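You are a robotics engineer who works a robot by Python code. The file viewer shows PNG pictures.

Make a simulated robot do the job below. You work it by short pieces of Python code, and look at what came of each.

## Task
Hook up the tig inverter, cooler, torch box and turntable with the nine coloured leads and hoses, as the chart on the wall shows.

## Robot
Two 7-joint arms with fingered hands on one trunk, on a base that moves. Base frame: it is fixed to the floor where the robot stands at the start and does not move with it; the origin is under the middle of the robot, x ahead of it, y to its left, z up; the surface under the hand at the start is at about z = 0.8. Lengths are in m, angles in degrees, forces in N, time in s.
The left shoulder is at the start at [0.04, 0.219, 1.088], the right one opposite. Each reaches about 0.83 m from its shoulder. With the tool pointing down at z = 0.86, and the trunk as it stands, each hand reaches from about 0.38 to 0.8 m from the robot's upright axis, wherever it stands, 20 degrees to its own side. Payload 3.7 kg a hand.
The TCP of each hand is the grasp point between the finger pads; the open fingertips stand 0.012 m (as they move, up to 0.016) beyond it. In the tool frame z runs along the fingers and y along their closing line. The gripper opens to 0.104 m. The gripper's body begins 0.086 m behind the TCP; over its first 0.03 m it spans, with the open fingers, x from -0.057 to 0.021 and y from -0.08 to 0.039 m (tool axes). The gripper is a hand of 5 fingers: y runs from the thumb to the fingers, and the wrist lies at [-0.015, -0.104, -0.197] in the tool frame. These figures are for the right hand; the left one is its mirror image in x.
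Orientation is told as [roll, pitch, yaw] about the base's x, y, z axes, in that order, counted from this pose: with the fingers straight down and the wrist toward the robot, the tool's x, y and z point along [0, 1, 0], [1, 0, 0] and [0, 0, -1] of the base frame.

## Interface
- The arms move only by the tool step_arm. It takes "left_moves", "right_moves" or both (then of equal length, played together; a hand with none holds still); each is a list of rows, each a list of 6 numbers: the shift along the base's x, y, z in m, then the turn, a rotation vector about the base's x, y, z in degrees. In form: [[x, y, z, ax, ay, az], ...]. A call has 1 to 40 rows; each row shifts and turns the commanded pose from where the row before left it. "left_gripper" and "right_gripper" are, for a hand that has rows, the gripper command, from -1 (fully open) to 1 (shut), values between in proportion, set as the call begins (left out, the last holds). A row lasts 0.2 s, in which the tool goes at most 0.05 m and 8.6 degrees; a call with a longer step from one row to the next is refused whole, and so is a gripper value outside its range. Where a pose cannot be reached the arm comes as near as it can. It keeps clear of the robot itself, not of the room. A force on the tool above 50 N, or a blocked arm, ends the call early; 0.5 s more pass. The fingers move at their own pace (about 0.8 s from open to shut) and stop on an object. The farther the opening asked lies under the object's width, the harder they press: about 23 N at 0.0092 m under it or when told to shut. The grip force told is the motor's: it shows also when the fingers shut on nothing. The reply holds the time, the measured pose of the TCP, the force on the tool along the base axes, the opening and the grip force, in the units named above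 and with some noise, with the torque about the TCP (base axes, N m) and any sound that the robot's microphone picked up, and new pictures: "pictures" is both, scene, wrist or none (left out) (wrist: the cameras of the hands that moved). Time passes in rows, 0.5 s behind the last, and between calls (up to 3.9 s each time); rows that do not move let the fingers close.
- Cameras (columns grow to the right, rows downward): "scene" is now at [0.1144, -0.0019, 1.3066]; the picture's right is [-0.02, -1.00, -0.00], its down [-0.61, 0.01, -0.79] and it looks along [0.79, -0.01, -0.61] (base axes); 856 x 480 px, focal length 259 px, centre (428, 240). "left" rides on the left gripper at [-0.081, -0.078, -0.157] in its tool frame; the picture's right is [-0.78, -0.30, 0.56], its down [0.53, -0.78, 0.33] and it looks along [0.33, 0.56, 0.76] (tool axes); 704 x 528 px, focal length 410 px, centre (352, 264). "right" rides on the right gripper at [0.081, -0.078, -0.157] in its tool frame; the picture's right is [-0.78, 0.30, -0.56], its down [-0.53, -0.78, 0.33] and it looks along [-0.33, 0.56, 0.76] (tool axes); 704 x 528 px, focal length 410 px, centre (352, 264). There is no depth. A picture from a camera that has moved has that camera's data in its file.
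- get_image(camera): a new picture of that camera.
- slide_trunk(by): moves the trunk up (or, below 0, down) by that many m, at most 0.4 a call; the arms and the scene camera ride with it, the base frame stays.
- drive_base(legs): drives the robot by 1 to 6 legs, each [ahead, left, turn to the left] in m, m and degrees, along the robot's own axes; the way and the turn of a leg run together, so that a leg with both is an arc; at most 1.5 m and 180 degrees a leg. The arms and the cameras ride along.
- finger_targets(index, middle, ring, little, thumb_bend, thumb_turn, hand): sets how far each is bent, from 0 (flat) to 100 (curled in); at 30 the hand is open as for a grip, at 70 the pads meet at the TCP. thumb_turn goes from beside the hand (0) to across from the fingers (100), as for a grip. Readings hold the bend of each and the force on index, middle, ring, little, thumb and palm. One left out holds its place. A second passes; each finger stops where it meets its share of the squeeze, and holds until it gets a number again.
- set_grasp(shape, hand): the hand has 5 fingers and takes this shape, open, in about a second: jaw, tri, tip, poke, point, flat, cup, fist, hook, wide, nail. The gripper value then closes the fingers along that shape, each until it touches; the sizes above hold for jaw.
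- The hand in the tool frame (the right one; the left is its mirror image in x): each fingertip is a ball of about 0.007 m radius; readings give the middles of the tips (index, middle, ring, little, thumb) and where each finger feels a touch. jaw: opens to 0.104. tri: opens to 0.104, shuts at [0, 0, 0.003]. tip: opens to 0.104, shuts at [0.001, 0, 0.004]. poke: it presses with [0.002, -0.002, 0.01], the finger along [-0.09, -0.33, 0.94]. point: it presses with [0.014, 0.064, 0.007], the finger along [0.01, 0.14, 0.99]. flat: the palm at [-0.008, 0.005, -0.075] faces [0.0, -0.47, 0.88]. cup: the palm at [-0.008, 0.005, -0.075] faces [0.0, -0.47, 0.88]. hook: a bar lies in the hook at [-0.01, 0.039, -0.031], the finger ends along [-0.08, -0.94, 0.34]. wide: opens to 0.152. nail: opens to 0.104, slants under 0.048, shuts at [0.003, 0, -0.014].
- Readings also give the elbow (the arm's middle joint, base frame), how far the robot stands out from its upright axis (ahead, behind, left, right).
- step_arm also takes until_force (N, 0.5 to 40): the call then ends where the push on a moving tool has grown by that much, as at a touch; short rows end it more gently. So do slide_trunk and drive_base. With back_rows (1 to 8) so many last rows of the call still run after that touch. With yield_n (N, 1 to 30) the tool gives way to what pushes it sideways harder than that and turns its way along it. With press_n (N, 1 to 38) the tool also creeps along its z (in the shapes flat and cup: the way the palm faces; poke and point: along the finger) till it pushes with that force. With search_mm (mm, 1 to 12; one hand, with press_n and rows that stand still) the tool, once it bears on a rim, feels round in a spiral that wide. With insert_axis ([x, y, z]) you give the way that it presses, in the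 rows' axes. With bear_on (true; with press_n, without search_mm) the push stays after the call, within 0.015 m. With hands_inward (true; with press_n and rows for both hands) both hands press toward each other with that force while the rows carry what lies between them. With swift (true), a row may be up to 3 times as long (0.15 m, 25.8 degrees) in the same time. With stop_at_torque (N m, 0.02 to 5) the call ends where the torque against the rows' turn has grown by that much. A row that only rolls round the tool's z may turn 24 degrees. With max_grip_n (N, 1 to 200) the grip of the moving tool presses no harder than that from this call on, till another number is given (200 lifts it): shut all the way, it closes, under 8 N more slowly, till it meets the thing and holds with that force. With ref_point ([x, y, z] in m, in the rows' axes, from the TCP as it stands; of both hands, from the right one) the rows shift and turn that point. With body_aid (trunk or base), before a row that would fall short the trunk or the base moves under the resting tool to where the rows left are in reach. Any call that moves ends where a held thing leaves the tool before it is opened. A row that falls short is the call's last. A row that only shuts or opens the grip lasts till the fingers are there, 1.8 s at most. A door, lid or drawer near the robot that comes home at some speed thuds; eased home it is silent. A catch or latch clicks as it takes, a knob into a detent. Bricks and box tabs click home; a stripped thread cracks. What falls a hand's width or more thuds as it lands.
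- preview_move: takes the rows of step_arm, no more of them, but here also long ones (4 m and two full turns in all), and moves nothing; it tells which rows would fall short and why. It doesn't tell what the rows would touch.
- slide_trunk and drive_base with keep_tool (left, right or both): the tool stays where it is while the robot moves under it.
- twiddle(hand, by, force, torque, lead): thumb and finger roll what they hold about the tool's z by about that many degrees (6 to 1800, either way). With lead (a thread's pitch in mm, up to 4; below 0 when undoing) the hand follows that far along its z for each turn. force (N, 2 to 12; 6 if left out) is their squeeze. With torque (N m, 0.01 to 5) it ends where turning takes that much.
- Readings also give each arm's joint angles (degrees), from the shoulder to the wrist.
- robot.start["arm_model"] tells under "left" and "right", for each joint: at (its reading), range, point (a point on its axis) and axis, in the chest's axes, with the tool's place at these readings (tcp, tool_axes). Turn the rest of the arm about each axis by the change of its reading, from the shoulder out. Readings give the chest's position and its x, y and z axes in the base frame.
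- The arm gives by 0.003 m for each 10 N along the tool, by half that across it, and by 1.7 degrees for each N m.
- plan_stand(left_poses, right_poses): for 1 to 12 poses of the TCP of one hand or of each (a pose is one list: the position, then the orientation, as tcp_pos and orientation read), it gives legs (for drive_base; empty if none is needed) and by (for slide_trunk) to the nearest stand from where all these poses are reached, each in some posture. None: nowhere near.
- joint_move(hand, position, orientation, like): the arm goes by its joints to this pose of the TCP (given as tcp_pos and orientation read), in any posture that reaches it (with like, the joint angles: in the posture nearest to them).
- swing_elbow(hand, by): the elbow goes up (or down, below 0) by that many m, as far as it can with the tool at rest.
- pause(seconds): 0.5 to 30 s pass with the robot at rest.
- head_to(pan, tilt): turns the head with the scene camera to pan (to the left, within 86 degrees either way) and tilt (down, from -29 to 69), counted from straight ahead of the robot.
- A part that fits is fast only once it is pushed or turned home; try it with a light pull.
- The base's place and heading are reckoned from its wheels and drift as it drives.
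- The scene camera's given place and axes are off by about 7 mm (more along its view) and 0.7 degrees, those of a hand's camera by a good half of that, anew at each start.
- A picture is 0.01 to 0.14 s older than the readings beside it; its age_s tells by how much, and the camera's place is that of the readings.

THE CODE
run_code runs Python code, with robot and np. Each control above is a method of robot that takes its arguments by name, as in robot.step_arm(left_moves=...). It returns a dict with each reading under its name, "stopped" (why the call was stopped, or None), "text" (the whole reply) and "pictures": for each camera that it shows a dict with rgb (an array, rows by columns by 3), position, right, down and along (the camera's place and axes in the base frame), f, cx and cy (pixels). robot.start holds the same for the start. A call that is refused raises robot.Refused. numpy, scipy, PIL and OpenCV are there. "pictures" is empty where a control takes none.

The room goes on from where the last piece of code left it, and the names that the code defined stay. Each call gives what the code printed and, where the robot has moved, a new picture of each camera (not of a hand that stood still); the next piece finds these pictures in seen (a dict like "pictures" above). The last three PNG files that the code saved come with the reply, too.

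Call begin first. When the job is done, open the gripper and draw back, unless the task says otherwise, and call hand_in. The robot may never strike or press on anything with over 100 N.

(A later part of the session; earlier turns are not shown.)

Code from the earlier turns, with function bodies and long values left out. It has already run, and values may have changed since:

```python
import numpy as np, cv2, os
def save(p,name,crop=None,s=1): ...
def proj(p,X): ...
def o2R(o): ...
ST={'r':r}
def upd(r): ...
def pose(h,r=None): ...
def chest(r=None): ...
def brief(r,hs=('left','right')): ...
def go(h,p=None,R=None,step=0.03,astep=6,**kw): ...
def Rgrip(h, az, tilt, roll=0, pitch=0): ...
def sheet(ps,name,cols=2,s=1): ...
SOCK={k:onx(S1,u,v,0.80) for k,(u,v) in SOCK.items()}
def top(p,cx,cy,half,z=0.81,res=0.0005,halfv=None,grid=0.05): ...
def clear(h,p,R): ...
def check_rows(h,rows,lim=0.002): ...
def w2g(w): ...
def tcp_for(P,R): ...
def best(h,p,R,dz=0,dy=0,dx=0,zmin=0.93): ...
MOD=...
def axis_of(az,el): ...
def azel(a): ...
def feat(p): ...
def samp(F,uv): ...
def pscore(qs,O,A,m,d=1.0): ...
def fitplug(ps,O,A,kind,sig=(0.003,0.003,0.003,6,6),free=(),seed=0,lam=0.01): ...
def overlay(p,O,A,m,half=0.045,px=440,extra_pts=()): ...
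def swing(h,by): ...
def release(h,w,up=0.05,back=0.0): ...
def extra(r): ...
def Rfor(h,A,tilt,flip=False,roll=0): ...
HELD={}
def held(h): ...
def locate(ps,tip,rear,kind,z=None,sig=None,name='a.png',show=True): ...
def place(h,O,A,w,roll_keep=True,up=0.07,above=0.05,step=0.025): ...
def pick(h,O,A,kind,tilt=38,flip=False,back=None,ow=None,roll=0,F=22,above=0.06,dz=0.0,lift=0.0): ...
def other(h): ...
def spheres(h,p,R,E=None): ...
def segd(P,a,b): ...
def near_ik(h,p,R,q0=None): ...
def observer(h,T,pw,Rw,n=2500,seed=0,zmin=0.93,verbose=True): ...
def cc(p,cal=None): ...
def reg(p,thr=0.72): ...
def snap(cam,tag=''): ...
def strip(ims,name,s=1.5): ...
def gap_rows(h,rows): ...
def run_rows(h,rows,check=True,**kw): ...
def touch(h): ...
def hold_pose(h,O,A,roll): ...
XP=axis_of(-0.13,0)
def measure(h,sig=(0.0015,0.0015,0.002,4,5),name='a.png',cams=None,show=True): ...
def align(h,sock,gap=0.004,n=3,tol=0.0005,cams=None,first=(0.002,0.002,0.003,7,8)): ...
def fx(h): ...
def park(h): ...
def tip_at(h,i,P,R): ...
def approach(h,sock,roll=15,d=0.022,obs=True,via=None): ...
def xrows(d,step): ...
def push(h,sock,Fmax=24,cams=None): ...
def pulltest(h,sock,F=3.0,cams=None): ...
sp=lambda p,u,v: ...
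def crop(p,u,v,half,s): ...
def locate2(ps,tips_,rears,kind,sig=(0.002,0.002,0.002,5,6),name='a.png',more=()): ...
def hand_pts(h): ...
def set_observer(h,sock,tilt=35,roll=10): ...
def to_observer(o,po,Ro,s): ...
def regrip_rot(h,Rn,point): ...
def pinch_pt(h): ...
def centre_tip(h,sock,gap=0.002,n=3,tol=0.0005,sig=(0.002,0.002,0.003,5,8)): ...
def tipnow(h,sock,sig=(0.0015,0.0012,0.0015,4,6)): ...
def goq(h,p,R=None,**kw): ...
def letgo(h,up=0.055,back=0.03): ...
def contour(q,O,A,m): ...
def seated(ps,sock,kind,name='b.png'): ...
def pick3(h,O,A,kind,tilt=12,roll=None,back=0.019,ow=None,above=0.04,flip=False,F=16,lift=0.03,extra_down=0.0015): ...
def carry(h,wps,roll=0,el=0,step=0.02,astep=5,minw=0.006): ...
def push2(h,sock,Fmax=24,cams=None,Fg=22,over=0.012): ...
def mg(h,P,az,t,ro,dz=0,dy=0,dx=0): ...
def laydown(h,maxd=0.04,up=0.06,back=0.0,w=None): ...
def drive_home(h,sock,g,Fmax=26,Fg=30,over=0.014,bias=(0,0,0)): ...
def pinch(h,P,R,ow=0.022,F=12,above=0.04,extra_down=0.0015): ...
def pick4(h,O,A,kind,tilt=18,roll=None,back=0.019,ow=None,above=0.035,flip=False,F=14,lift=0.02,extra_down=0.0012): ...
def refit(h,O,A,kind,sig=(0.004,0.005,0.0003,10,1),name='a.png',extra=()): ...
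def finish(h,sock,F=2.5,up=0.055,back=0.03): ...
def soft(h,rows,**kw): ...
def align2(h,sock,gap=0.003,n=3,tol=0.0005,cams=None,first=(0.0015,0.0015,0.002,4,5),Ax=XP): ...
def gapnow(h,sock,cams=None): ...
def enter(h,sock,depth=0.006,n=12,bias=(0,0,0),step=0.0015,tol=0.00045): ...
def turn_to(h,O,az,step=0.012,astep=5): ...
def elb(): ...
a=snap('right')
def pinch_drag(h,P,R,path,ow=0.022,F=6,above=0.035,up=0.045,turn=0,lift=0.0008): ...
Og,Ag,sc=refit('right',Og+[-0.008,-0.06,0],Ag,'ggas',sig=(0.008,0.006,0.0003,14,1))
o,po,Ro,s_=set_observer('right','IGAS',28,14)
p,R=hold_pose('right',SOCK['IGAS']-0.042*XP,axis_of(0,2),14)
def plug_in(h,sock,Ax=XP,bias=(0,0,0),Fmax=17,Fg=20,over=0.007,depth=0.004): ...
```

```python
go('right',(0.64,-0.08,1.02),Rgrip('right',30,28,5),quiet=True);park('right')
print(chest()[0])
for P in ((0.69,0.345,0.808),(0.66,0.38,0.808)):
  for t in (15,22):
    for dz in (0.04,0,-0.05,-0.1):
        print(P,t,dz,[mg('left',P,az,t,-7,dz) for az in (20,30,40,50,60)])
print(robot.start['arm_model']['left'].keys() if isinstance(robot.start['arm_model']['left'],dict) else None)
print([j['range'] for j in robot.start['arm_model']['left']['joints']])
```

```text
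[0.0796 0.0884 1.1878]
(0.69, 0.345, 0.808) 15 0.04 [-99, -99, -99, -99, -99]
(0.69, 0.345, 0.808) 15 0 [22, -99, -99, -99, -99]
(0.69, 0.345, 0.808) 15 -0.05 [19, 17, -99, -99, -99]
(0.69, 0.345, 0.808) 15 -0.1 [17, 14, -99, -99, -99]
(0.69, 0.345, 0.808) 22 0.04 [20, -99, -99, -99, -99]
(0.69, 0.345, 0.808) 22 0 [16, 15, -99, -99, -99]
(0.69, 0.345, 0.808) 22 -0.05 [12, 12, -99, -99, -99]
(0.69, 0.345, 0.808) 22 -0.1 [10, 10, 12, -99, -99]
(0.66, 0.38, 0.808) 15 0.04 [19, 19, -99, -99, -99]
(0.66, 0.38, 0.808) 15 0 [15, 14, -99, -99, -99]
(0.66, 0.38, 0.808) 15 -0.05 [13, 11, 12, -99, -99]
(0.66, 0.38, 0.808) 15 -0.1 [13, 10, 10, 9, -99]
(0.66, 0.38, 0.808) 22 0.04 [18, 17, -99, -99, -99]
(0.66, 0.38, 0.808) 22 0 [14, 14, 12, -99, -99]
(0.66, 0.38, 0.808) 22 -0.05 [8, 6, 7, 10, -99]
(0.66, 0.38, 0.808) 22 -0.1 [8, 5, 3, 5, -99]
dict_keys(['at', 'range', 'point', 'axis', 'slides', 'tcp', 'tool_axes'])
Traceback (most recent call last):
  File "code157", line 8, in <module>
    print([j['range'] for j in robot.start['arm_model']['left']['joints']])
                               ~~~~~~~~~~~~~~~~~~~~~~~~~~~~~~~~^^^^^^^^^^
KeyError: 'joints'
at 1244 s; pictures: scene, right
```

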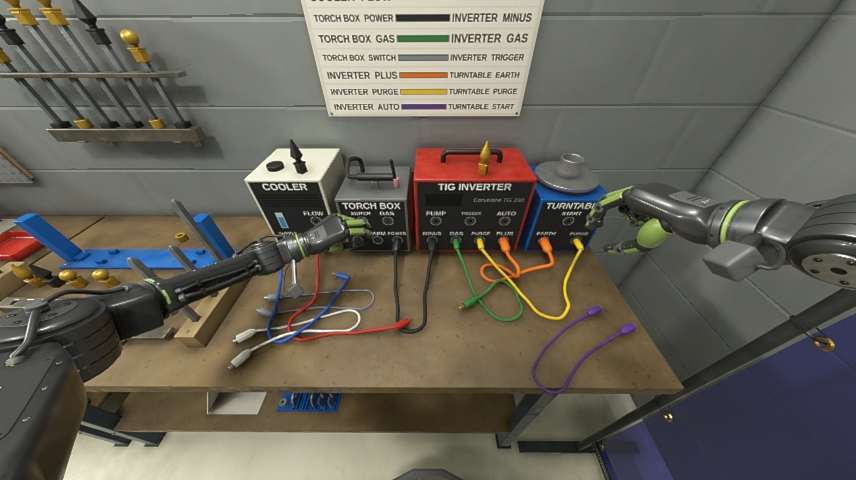

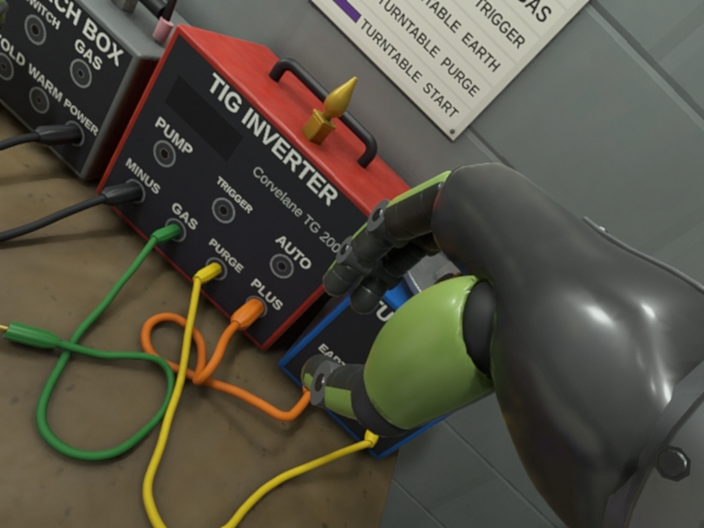

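```python
go('left',(0.64,0.32,1.0),o2R([0,-25,-10]),quiet=True)
go('left',(0.63,0.34,0.93),Rgrip('left',-30,22),quiet=True)
go('left',(0.65,0.34,0.875),Rgrip('left',25,22),g=w2g(0.038))
Ob,Ab,sc=refit('left',(0.698,0.364,0),axis_of(62,0),'hose',sig=(0.003,0.003,0.0003,6,1))
if sc>0.55:
    G=Ob-0.0185*Ab;Af=axis_of(30,0)
    try: pick4('left',G+0.0185*Af,Af,'hose',tilt=20,back=0.0185,ow=0.038,F=12,lift=0.0)
    except Exception as e: print('ERR',e)
    O,A,s=measure('left',cams=('left',),sig=(0.003,0.002,0.001,8,3),name='b.png');print(O,azel(A),s,HELD['left']['O'],HELD['left']['A'])
```

```text
left pos [0.6509 0.3402 0.8749] ori [-22.1   0.1 114.9] F [0.1 0.5 0.5] T [-0.02  0.04  0.03] open 0.0375 gf 0.0 elb [0.4  0.41 1.08] q [68, 22, -78, 70, 38, -115, 163]
   plug [0.7007 0.3575 0.808 ] [71.6  0.1] 0.631
  >> left hand out of reach, approached as far as the arm can: row 3 (row 3: the arm is stretched; short by 0.004 m and 0.0 degrees)
   roll -7 down [-1.2 -0.5 10.9] touched False  half [-3.6 -0.3 11.1] Fz 3.3 open 0.0177
   shut [-3.6 -0.1 10.9] F [0.4 0.6 2.8]   t=1264 open 11.7 I(2N)[-11, 12, 11] M(2N)[5, 6, 11] T(3N)[4, -9, 6]
ERR stopped in row 5 (left hand): the held thing left the tool; the commanded pose is now the measured one
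[0.699  0.3549 0.814 ] (np.float64(55.44218640813442), np.float64(-2.5354845867831464)) 0.251 [-0.0092  0.0075  0.0195] [-0.8148  0.4206  0.399 ]
at 1266 s; pictures: scene, left, a.png, b.png
```

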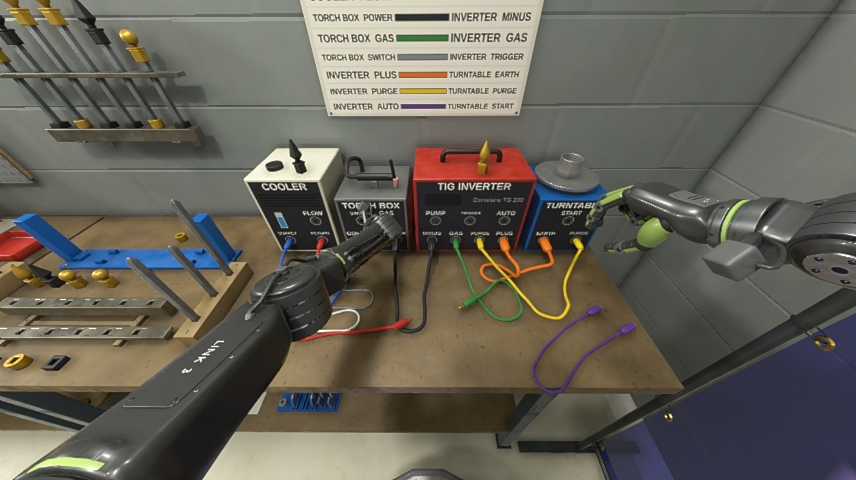

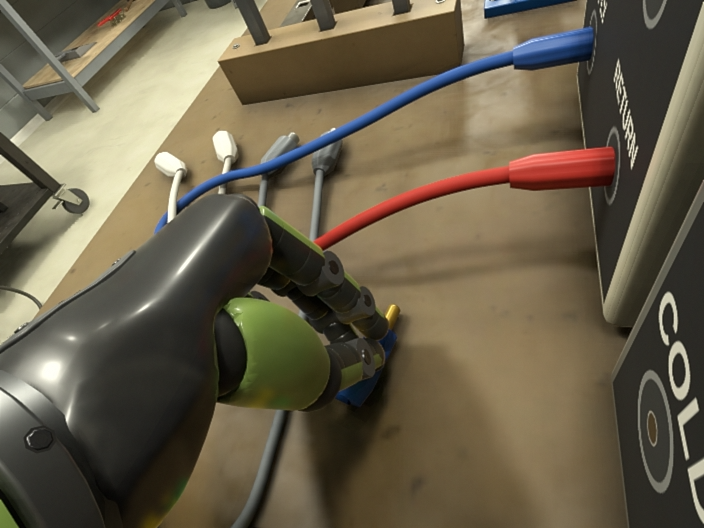

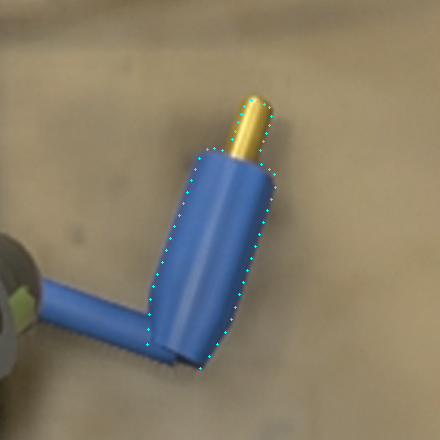

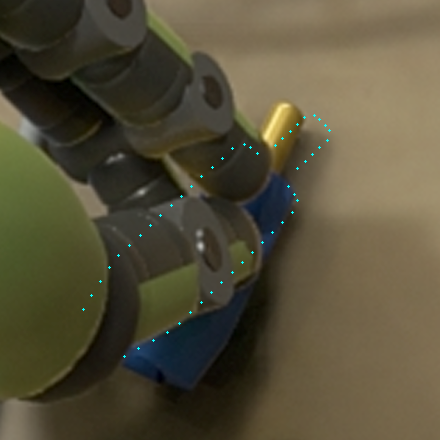

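```python
p,R=pose('left');goq('left',p+[-0.025,-0.005,0.05],R,g=w2g(0.042),quiet=True)
upd(robot.slide_trunk(by=-0.07,keep_tool='both'));print(chest()[0]);brief(ST['r'],['left'])
Ob,Ab,sc=refit('left',Ob,Ab,'hose',sig=(0.003,0.003,0.0003,8,1))
G=Ob-0.0185*Ab;print([mg('left',G,az,20,-7) for az in (25,30,35,40)])
if sc>0.5:
    Af=axis_of(32,0)
    try: pick4('left',G+0.0185*Af,Af,'hose',tilt=20,back=0.0185,ow=0.043,F=12,lift=0.0)
    except Exception as e: print('ERR',e)
    O,A,s=measure('left',cams=('left',),sig=(0.003,0.002,0.001,8,3),name='b.png');print(O,azel(A),s,HELD['left']['O'],HELD['left']['A'])
```

```text
[0.0781 0.0885 1.1173]
left pos [0.6651 0.3362 0.8777] ori [-19.9  -7.  120.1] F [-0.1  0.1 -0.7] T [ 0.   -0.01 -0.03] open 0.0398 gf 0.0 elb [0.43 0.37 1.1 ] q [88, 14, -102, 56, 64, -115, 164]
   plug [0.6957 0.3552 0.808 ] [75.5  0.1] 0.675
[13, 13, 15, -99]
   roll -7 down [1.  1.5 5.4] touched True  half [-0.7  2.   2.9] Fz 2.8 open 0.0183
   shut [-0.6  2.2  2.6] F [-0.4 -0.6  1.9]   t=1279 open 15.2 I(6N)[-5, 11, 5] M(4N)[7, 8, 3] T(8N)[3, -8, 2]
   t=1280 open 13.8 I(3N)[-6, 8, 5] M(3N)[7, 7, 4] T(6N)[1, -7, 2]
[0.6978 0.3474 0.8175] (np.float64(46.49094714931799), np.float64(1.9960618986046283)) 0.436 [-0.0077  0.0043  0.0086] [-0.9099  0.2525  0.3291]
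at 1280 s; pictures: scene, left, a.png, b.png
```

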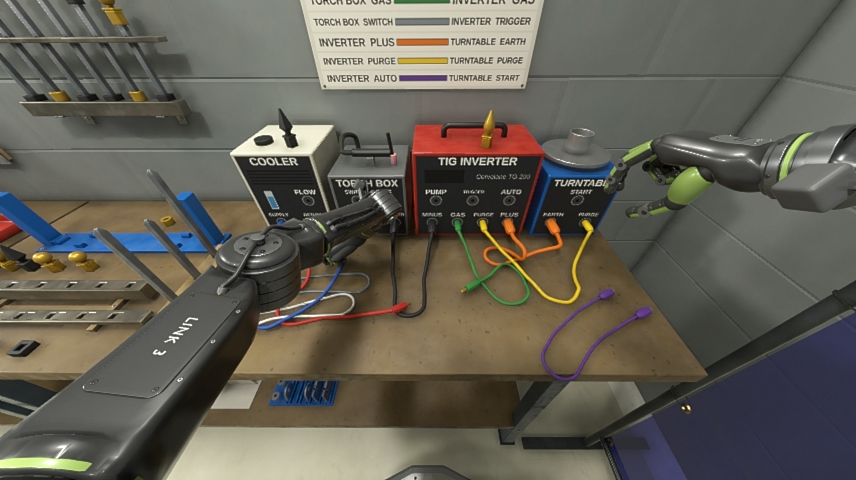

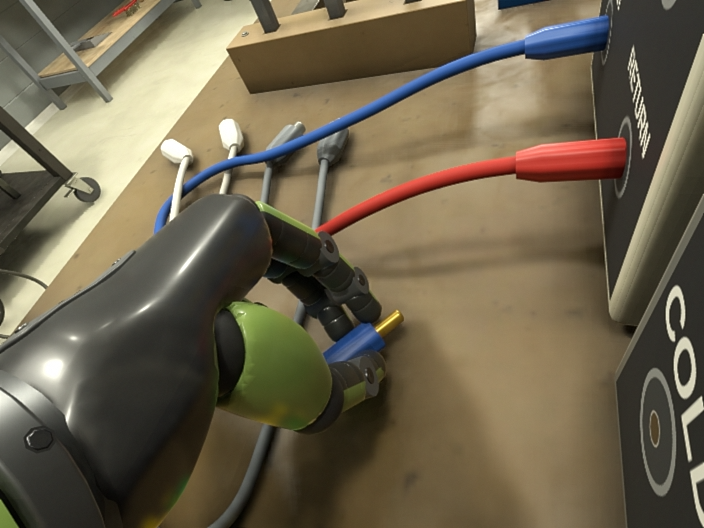

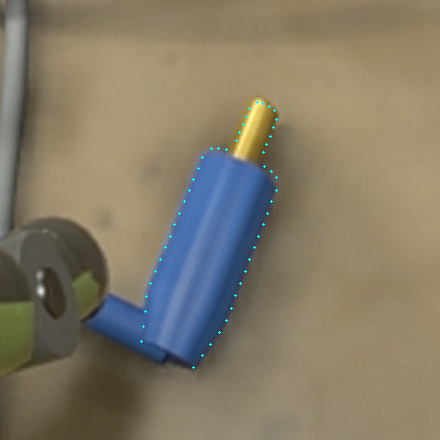

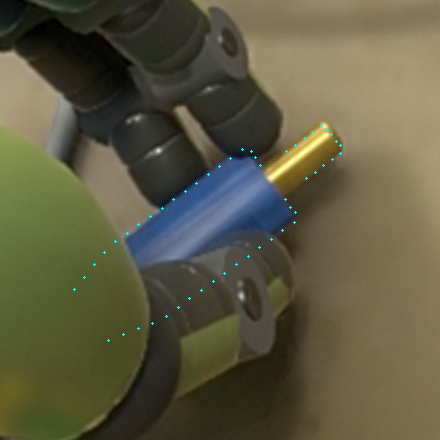

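```python
turn_to('left',(0.712,0.335,0.819),10);turn_to('left',(0.705,0.30,0.819),-40);turn_to('left',(0.69,0.29,0.819),-62);upd(robot.pause(seconds=1));b1=snap('scene')
turn_to('left',(0.725,0.325,0.819),-5)
O1,A1=laydown('left',0.02,up=0.04,back=0.03)
Ob,Ab,sc=refit('left',O1,axis_of(10,0),'hose',sig=(0.005,0.008,0.0003,20,1));save(top(b1,0.66,0.33,0.12,res=0.0005),'b.png')
```

```text
t=1283 open 14.1 I(4N)[-6, 10, 4] M(4N)[6, 7, 4] T(7N)[2, -8, 2]
   t=1285 open 13.6 I(3N)[-6, 9, 5] M(4N)[8, 7, 3] T(6N)[2, -8, 2]
   t=1287 open 13.6 I(3N)[-5, 10, 5] M(4N)[7, 7, 3] T(6N)[2, -8, 2]
   t=1290 open 13.7 I(3N)[-6, 9, 5] M(4N)[7, 7, 3] T(6N)[2, -8, 2]
   laid at [0.726 0.325 0.811] [-5.  2.] touched True
   plug [0.7257 0.3254 0.808 ] [2.6 0. ] 0.657
at 1295 s; pictures: scene, left, a.png, b.png
```

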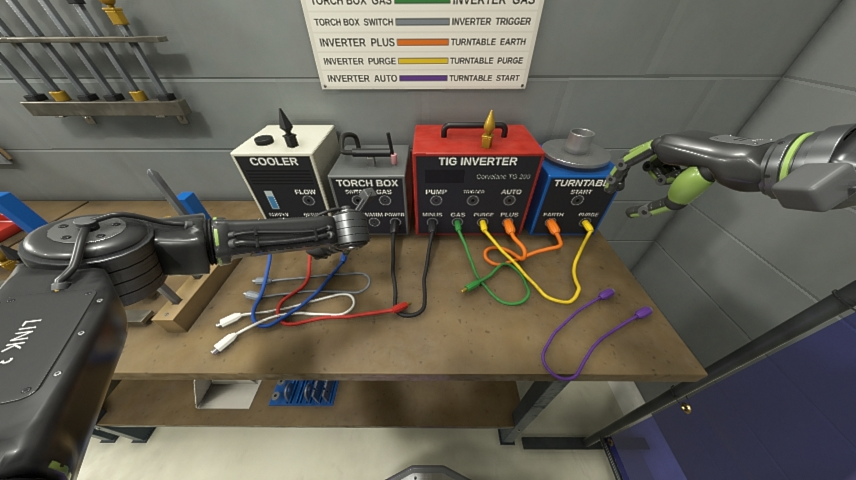

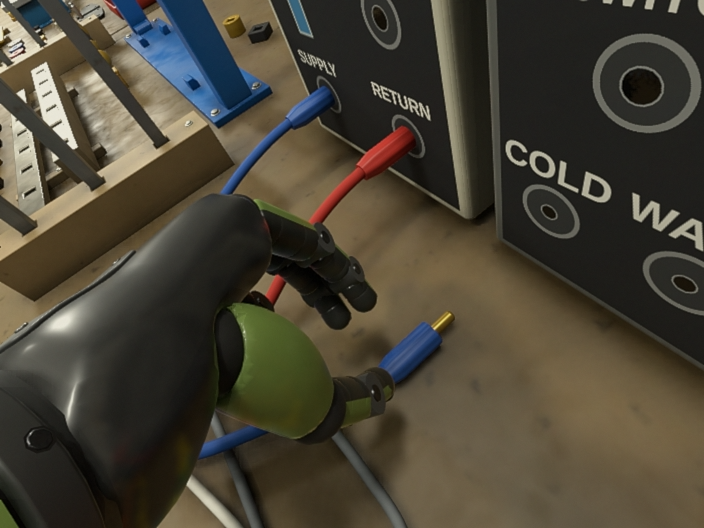

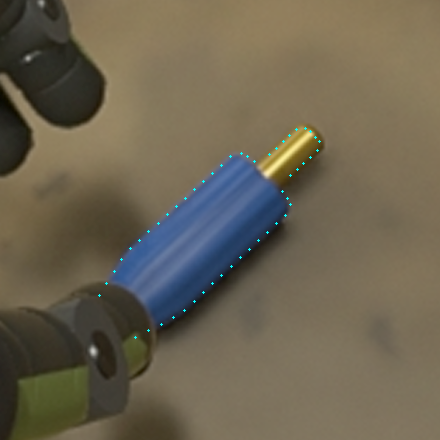

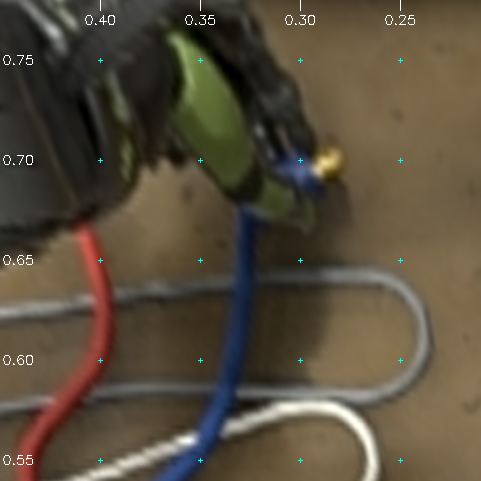

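```python
pick4('left',Ob,Ab,'ggas',tilt=21,back=0.0195,F=12,lift=0.03)
o,po,Ro,s_=set_observer('left','COLD',26,10)
go('right',po+[-0.08,-0.1,0.08],Ro,quiet=True);go('right',po,Ro)
p,R=hold_pose('left',SOCK['COLD']-0.042*XP,axis_of(0,2),10);go('left',p,R,step=0.015);touch('left')
O,A=tipnow('left','COLD',sig=(0.002,0.002,0.003,6,8));print(HELD['left']['O'],HELD['left']['A'])
print([clear('left',*hold_pose('left',SOCK['COLD'],XP,ro))[:2] for ro in (5,10,15)])
```

```text
roll -7 down [-0.7  0.1  5. ] touched True  half [0.2 0.7 4. ] Fz 4.8 open 0.0171
   shut [0.7 0.8 3.5] F [-0.9 -1.3  3.5]   t=1305 open 9.2 I(6N)[-8, 8, 7] M(5N)[8, 7, 3] T(12N)[0, -8, 4]
   t=1307 open 10.0 I(3N)[-7, 7, 7] M(5N)[8, 8, 4] T(8N)[1, -9, 4]
   t=1308 open 10.0 I(3N)[-7, 7, 7] M(5N)[8, 8, 2] T(8N)[1, -8, 4]
observer [0.7107 0.0541 0.9453] [-30. -48.  82.] dist 0.43 angle 62 gap 0.11 margin 14
right pos [0.7087 0.0544 0.9446] ori [-30.2 -47.9  82.6] F [0.7 0.2 0.6] T [ 0.03 -0.01  0.  ] open 0.0297 gf 0.1 elb [ 0.35 -0.29  0.97] q [54, 33, -54, 80, 130, -25, -90]
left pos [0.7362 0.3097 0.8664] ori [-23.7   9.9  89.7] F [ 0.1 -0.1 -1. ] T [ 0.    0.   -0.02] open 0.0101 gf 8.3 elb [0.41 0.42 1.11] q [89, 24, -100, 67, 59, -86, 147]
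   t=1314 open 10.1 I(3N)[-8, 7, 5] M(5N)[8, 7, 3] T(8N)[0, -7, 4]
   sock-tip mm [26.5 -1.9  2.1] [ 1.9 -3.7] 0.533
[-0.0142  0.0019  0.0152] [-0.8899  0.0496  0.4534]
[[(np.float64(0.0166), 'index', 'torchbox'), (np.float64(0.0226), 'thenar', 'torchbox')], [(np.float64(0.0166), 'index', 'torchbox'), (np.float64(0.0221), 'index', 'cooler')], [(np.float64(0.0166), 'index', 'torchbox'), (np.float64(0.0209), 'index', 'cooler')]]
at 1314 s; pictures: scene, right, left, a.png
```

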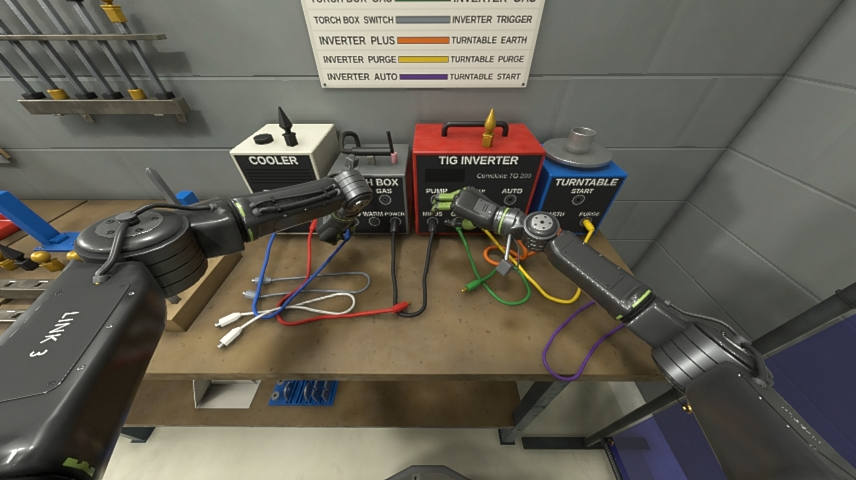

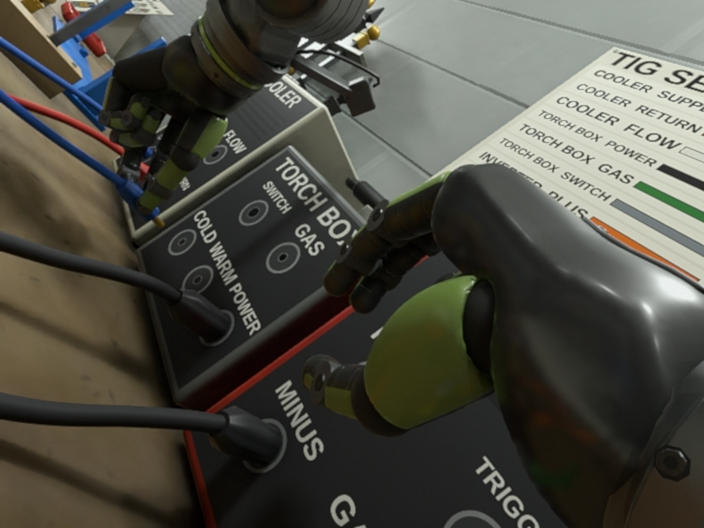

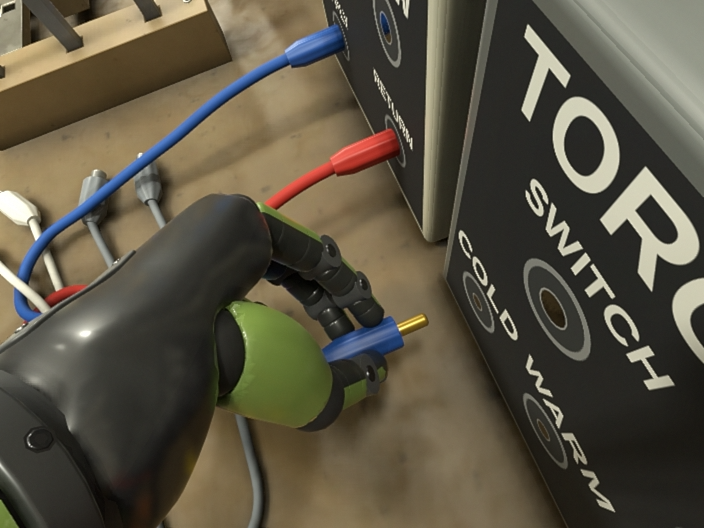

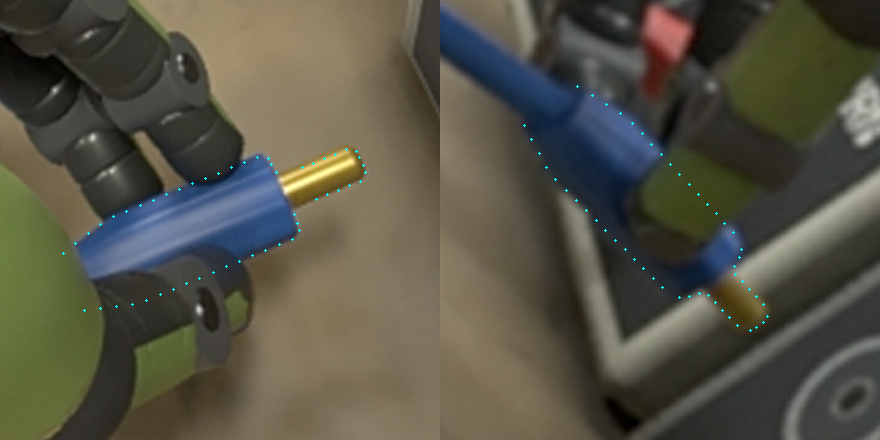

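```python
ok=plug_in('left','COLD',Ax=axis_of(0,0.5),bias=(0,0,0.0003))
```

```text
tip err mm [22.5 -1.9  2.1] az,el [ 1.9 -3.8] score 0.539
   tip err mm [0.8 0.5 0.4] az,el [0.6 0.2] score 0.513
   tip [4.8 0.6 0.6] [0.6 0.2] F [-0.2  0.8 -0.3] 0.52
   tip [0.2 0.1 1.3] [ 0.6 -0. ] F [-1.2 -0.7 -1. ] 0.496
   tip [ 1.2  0.1 -0.6] [ 0.9 -0.2] F [ 0.3  0.7 -0.2] 0.477
   tip [-0.3 -1.   0.5] [ 0.7 -0.3] F [ 0.   0.  -0.7] 0.481
   tip [0.3 0.1 1.2] [ 0.6 -0.7] F [-0.6 -0.3 -0.6] 0.482
   tip [ 1.6 -0.3 -0.1] [ 1.8 -2.2] F [-0.2 -0.5  0. ] 0.489
   tip [-1.5 -0.1  0. ] [ 1.8 -2.1] F [-1.1 -0.6  0.8] 0.478
   tip [-3.2 -0.  -0.1] [ 1.1 -1.9] F [-1.5 -0.3 -0.5] 0.452
   tip [-4.7  0.5 -0.3] [ 0.2 -1. ] F [-3.   1.1  1. ] 0.424
   t=1320 open 9.6 I(4N)[-8, 6, 6] M(7N)[9, 8, 3] T(11N)[1, -7, 3]
    [(np.float64(0.0274), 'index', 'torchbox')]
   +4.5 F [-5.7  1.9  1.1]   t=1321 open 8.0 I(8N)[-7, 6, 6] M(10N)[8, 9, 3] T(16N)[2, -6, 4]
   +7.5 F [-7.4  0.3  1.1]   t=1322 open 8.0 I(9N)[-6, 6, 6] M(12N)[9, 8, 3] T(19N)[2, -7, 4]
   +10.5 F [-10.1   1.1   1.3]   t=1323 open 8.1 I(9N)[-8, 6, 6] M(12N)[8, 8, 3] T(19N)[2, -7, 3]
  >> heard: snap
   +13.5 F [-10.6   1.8   1. ]   t=1324 open 8.3 I(9N)[-7, 6, 6] M(12N)[9, 8, 3] T(19N)[2, -7, 3]
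   face gap mm [-0.1  0.  -0.5] [-1.4 -1.7] score 0.423
   snap True
   pull [ 3.2  0.6 -1.7]
   COLD seated: gap mm [ 0.2 -0.4 -0.5] [ 0.4 -0.8] 0.644
at 1331 s; pictures: scene, left, a.png, b.png
```

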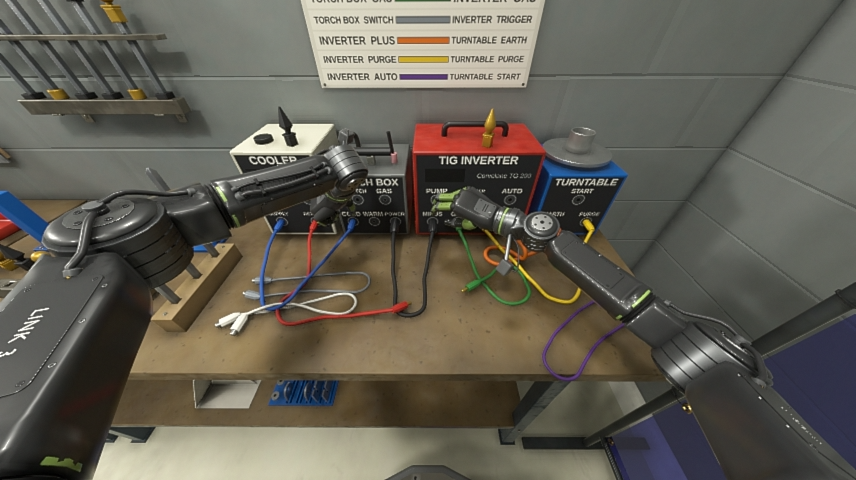

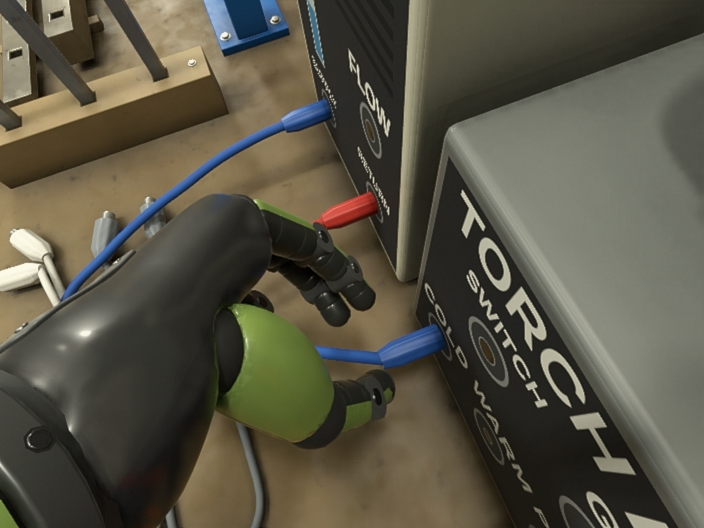

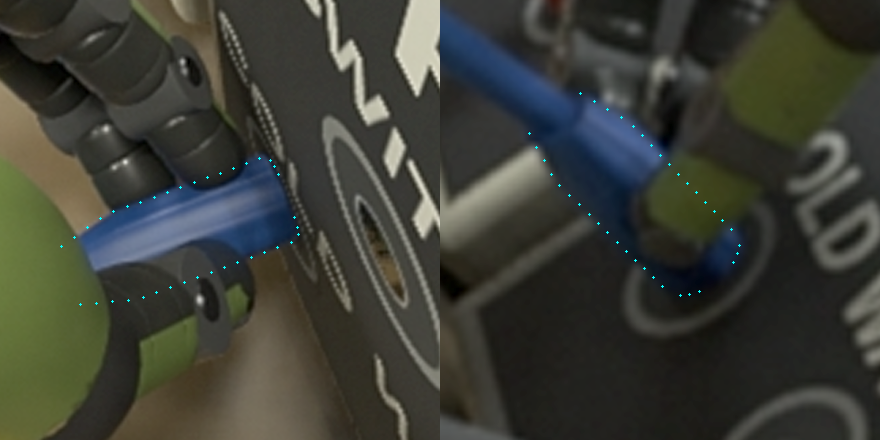

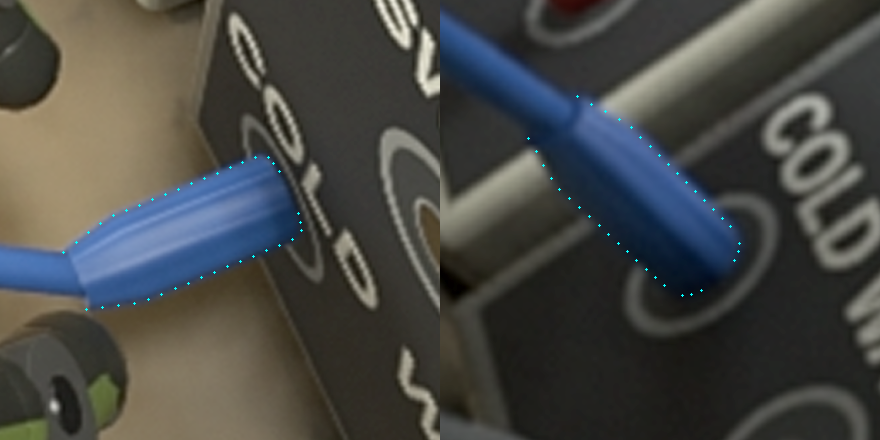

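```python
go('right',(0.63,-0.08,1.03),quiet=True)
go('left',(0.64,0.30,0.98),Rgrip('left',-30,22),quiet=True)
upd(robot.slide_trunk(by=0.07,keep_tool='both'));print(chest()[0])
go('left',(0.515,0.205,0.885),Rgrip('left',-65,18),g=w2g(0.023))
a=snap('left');s=snap('scene')
sheet([crop(a,450,380,110,3),crop(s,*proj(cc(s),(0.54,0.15,0.81)),36,9)],'b.png',2)
Or,Ar,m,sc=fitplug([a,s],(0.548,0.138,0.81),axis_of(-65,-12),'ggas',sig=(0.004,0.004,0.002,8,8));print(Or,azel(Ar),sc);sheet([overlay(x,Or,Ar,m) for x in(a,s)],'a.png',2)
```

```text
[0.0805 0.0893 1.1831]
left pos [0.5143 0.2051 0.8839] ori [-18.1   0.   25.2] F [0.1 0.2 0.5] T [0.   0.   0.03] open 0.0221 gf 0.0 elb [0.36 0.51 1.16] q [88, 42, -113, 128, 31, -78, 132]
[0.5465 0.141  0.8088] (np.float64(-48.32349851774312), np.float64(-21.02000745145218)) 0.64
at 1338 s; pictures: scene, right, left, b.png, a.png
```

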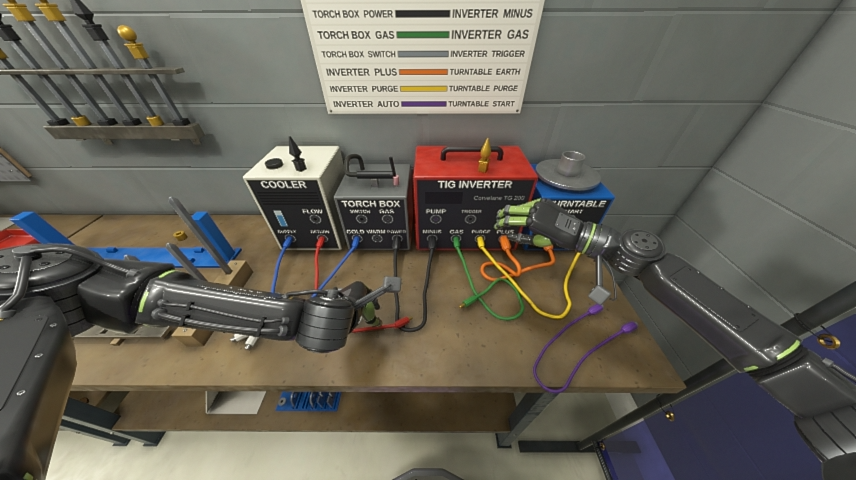

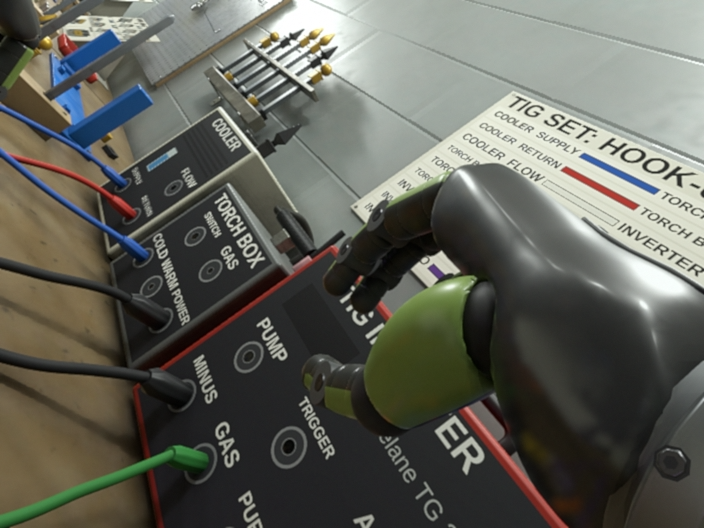

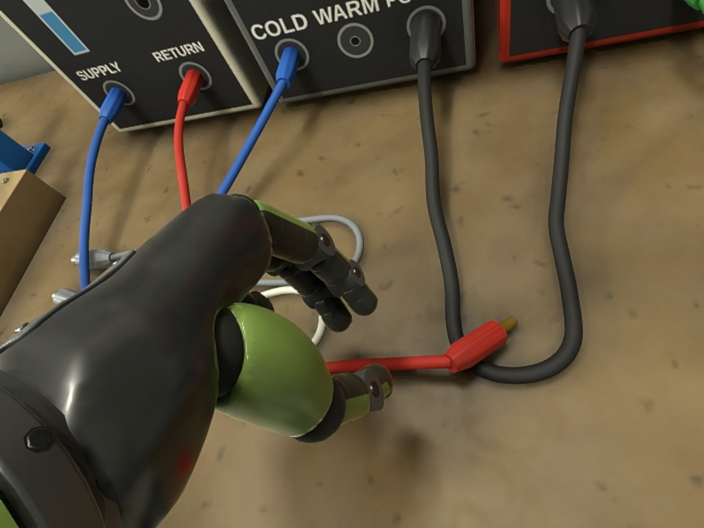

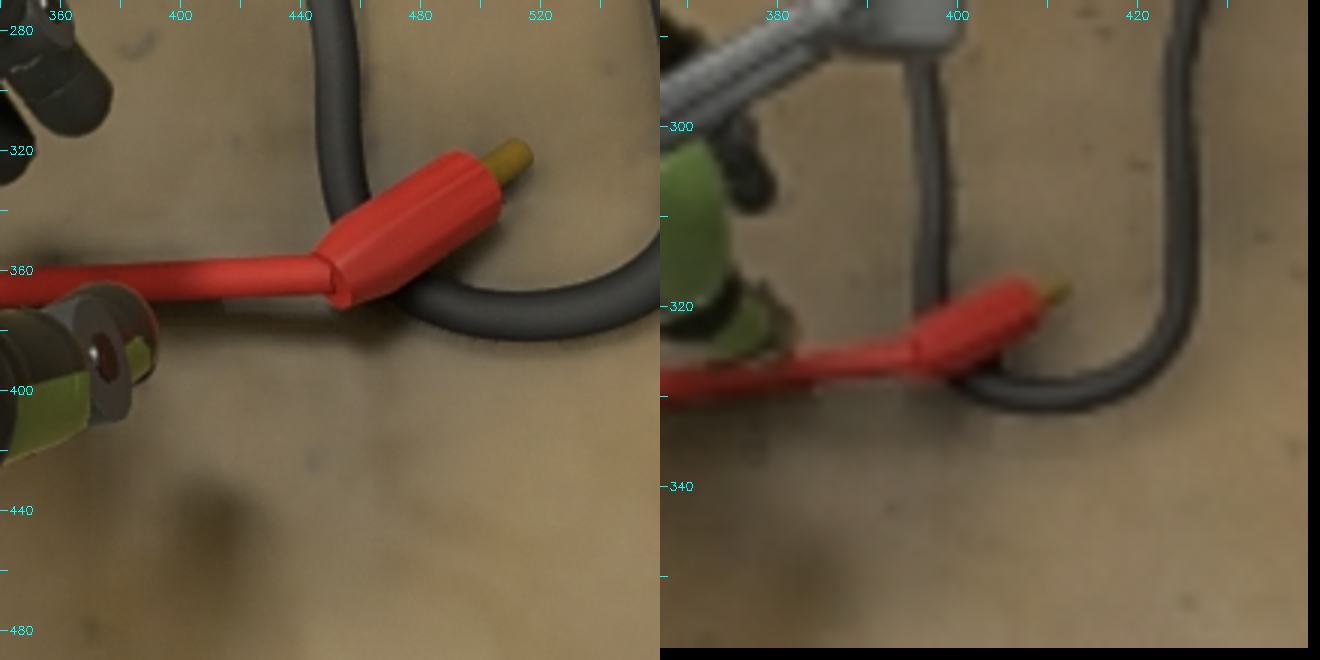

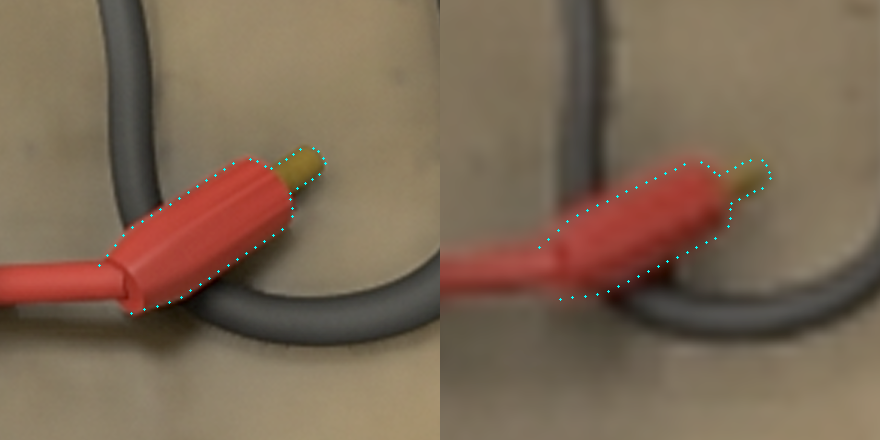

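```python
try: pick4('left',Or,Ar,'ggas',tilt=28,roll=0,back=0.0185,F=12,lift=0.025,ow=0.023)
except Exception as e: print('ERR',e)
O,A,s=measure('left',cams=('left','scene'),sig=(0.002,0.002,0.002,6,6),name='b.png');print(O,azel(A),s,HELD['left']['O'],HELD['left']['A'])
```

```text
roll 0 down [ 1.2 -0.1  2.7] touched True  half [ 1.1 -0.5  2.8] Fz 5.3 open 0.0165
   shut [ 1.  -0.8  3.3] F [-1.5 -1.3  7. ]   t=1349 open 5.9 I(6N)[-7, 4, 4] M(2N)[8, 8, 3] T(8N)[0, -10, 4]
   t=1350 open 4.1 I(5N)[-7, 5, 4] M(5N)[7, 8, 4] T(10N)[-2, -9, 4]
   t=1351 open 4.1 I(5N)[-7, 5, 6] M(5N)[7, 9, 3] T(10N)[-1, -9, 4]
[0.5415 0.137  0.8353] (np.float64(-67.74569178624466), np.float64(-24.8263426486779)) 0.473 [-0.0159 -0.0059  0.0184] [-0.8002 -0.2984  0.5203]
at 1351 s; pictures: scene, left, b.png
```

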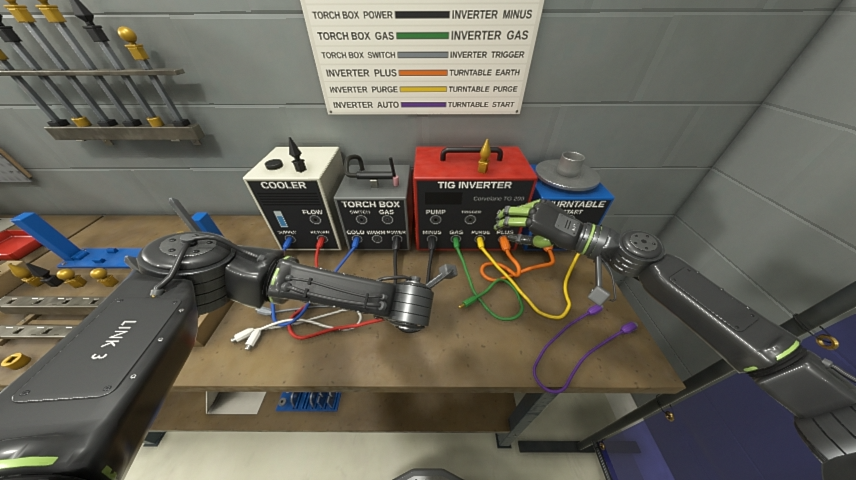

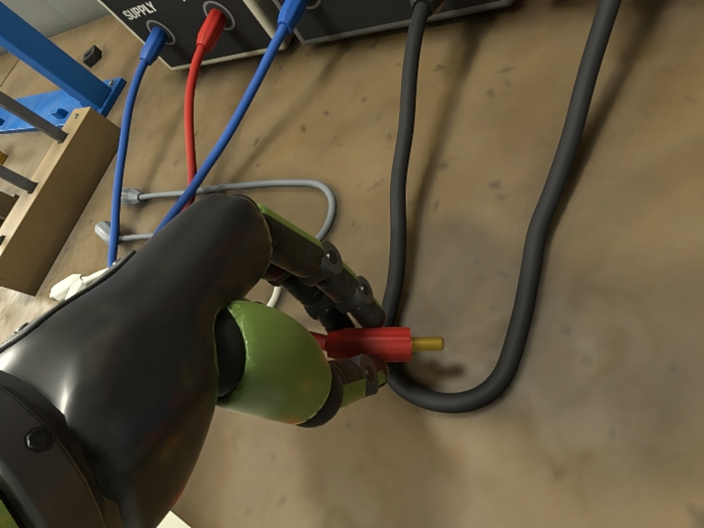

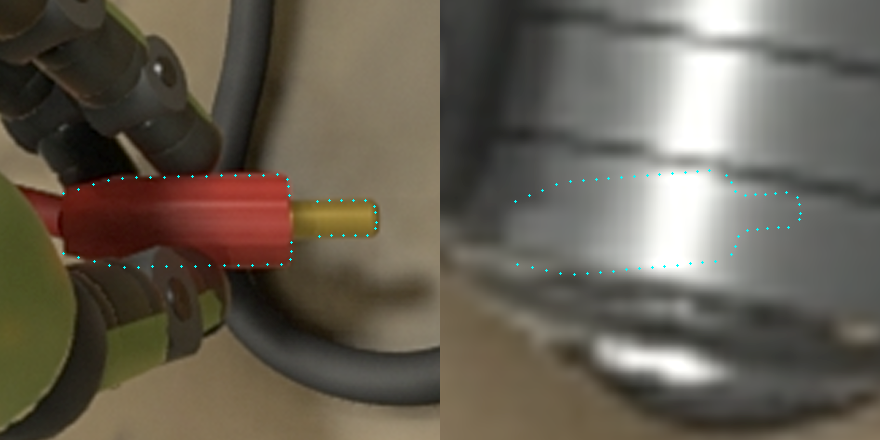

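```python
p,R=pose('left');O,A=held('left')
R2=Rgrip('left',-75,22,0);go('left',np.array([0.462,0.165,0.828])-R2@HELD['left']['O'],R2,step=0.015,quiet=True);touch('left');print(held('left'))
O1,A1=laydown('left',0.028,up=0.045)
p,R=pose('left');go('left',p+[-0.01,0.03,0.0],Rgrip('left',-85,20),quiet=True)
Or,Ar,sc=refit('left',O1,axis_of(-85,0),'ggas',sig=(0.005,0.008,0.0003,20,1))
```

```text
t=1353 open 3.8 I(5N)[-8, 5, 5] M(5N)[7, 9, 3] T(10N)[-2, -9, 4]
(array([0.4638, 0.1648, 0.8284]), array([-0.0443, -0.9826, -0.1805]))
   laid at [0.463 0.166 0.807] [-92. -10.] touched True
   plug [0.4746 0.1537 0.808 ] [-104.6    0.1] 0.438
at 1358 s; pictures: scene, left, a.png
```

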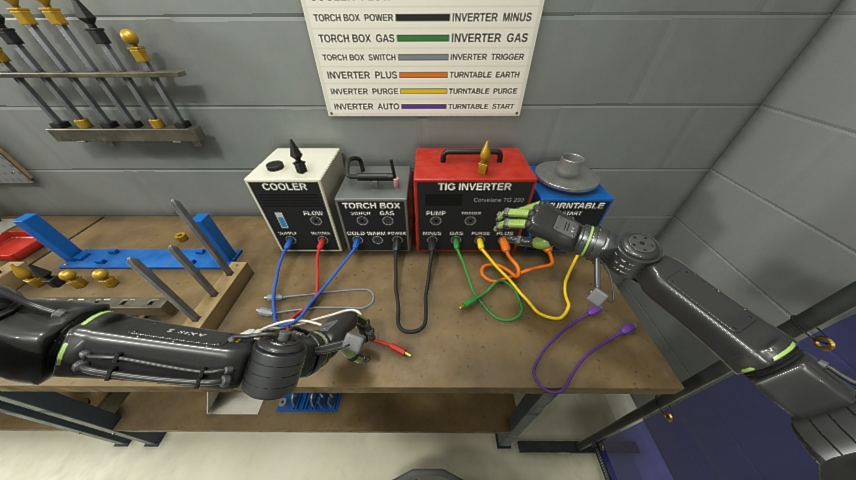

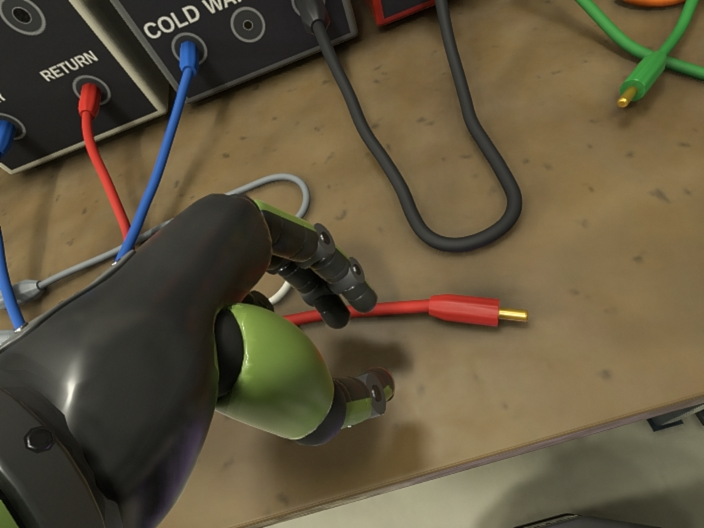

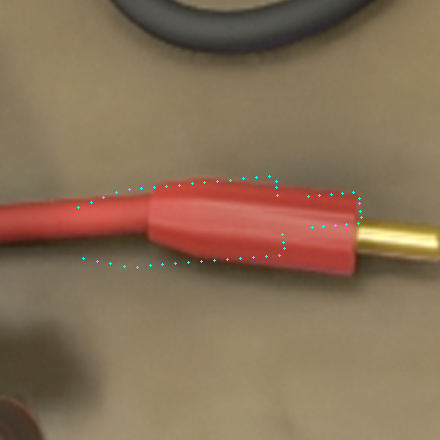

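```python
a=snap('left');Or,Ar=locate([a],(527,317),(430,306),'ggas')
pick4('left',Or,Ar,'ggas',tilt=21,back=0.0195,F=12,lift=0.03)
carry('left',[(0.52,0.19,0.87,-85),(0.61,0.235,0.875,-45),(0.69,0.25,0.87,-10)],roll=5,step=0.015)
s=snap('scene');save(top(s,0.62,0.35,0.25,z=0.805,res=0.0006,halfv=0.2),'b.png')
```

```text
plug [0.4655 0.1419 0.808 ] [-117.5    0.1] score 0.743
   roll -7 down [-0.  -1.8  3.8] touched True  half [ 0.3 -1.2  3.5] Fz 5.0 open 0.0203
   shut [-0.  -1.4  3. ] F [-0.2 -0.1  3.5]   t=1370 open 9.0 I(6N)[-8, 7, 7] M(6N)[8, 6, 3] T(13N)[1, -9, 4]
   t=1372 open 9.2 I(3N)[-8, 6, 6] M(5N)[8, 7, 5] T(8N)[0, -8, 4]
   t=1373 open 9.2 I(4N)[-8, 6, 6] M(4N)[8, 7, 4] T(8N)[0, -8, 4]
  at [0.52 0.19 0.87] -85 F [ 0.5 -1.3  0.4]   t=1374 open 9.3 I(3N)[-8, 6, 6] M(5N)[8, 7, 4] T(8N)[0, -8, 4]
  at [0.61  0.235 0.875] -45 F [-0.1 -0.1  0.1]   t=1377 open 9.1 I(3N)[-7, 6, 6] M(6N)[8, 8, 3] T(8N)[0, -8, 4]
  at [0.69 0.25 0.87] -10 F [-0.6 -0.2 -0.4]   t=1379 open 9.2 I(3N)[-8, 6, 6] M(6N)[9, 7, 3] T(8N)[-1, -8, 4]
at 1379 s; pictures: scene, left, a.png, b.png
```

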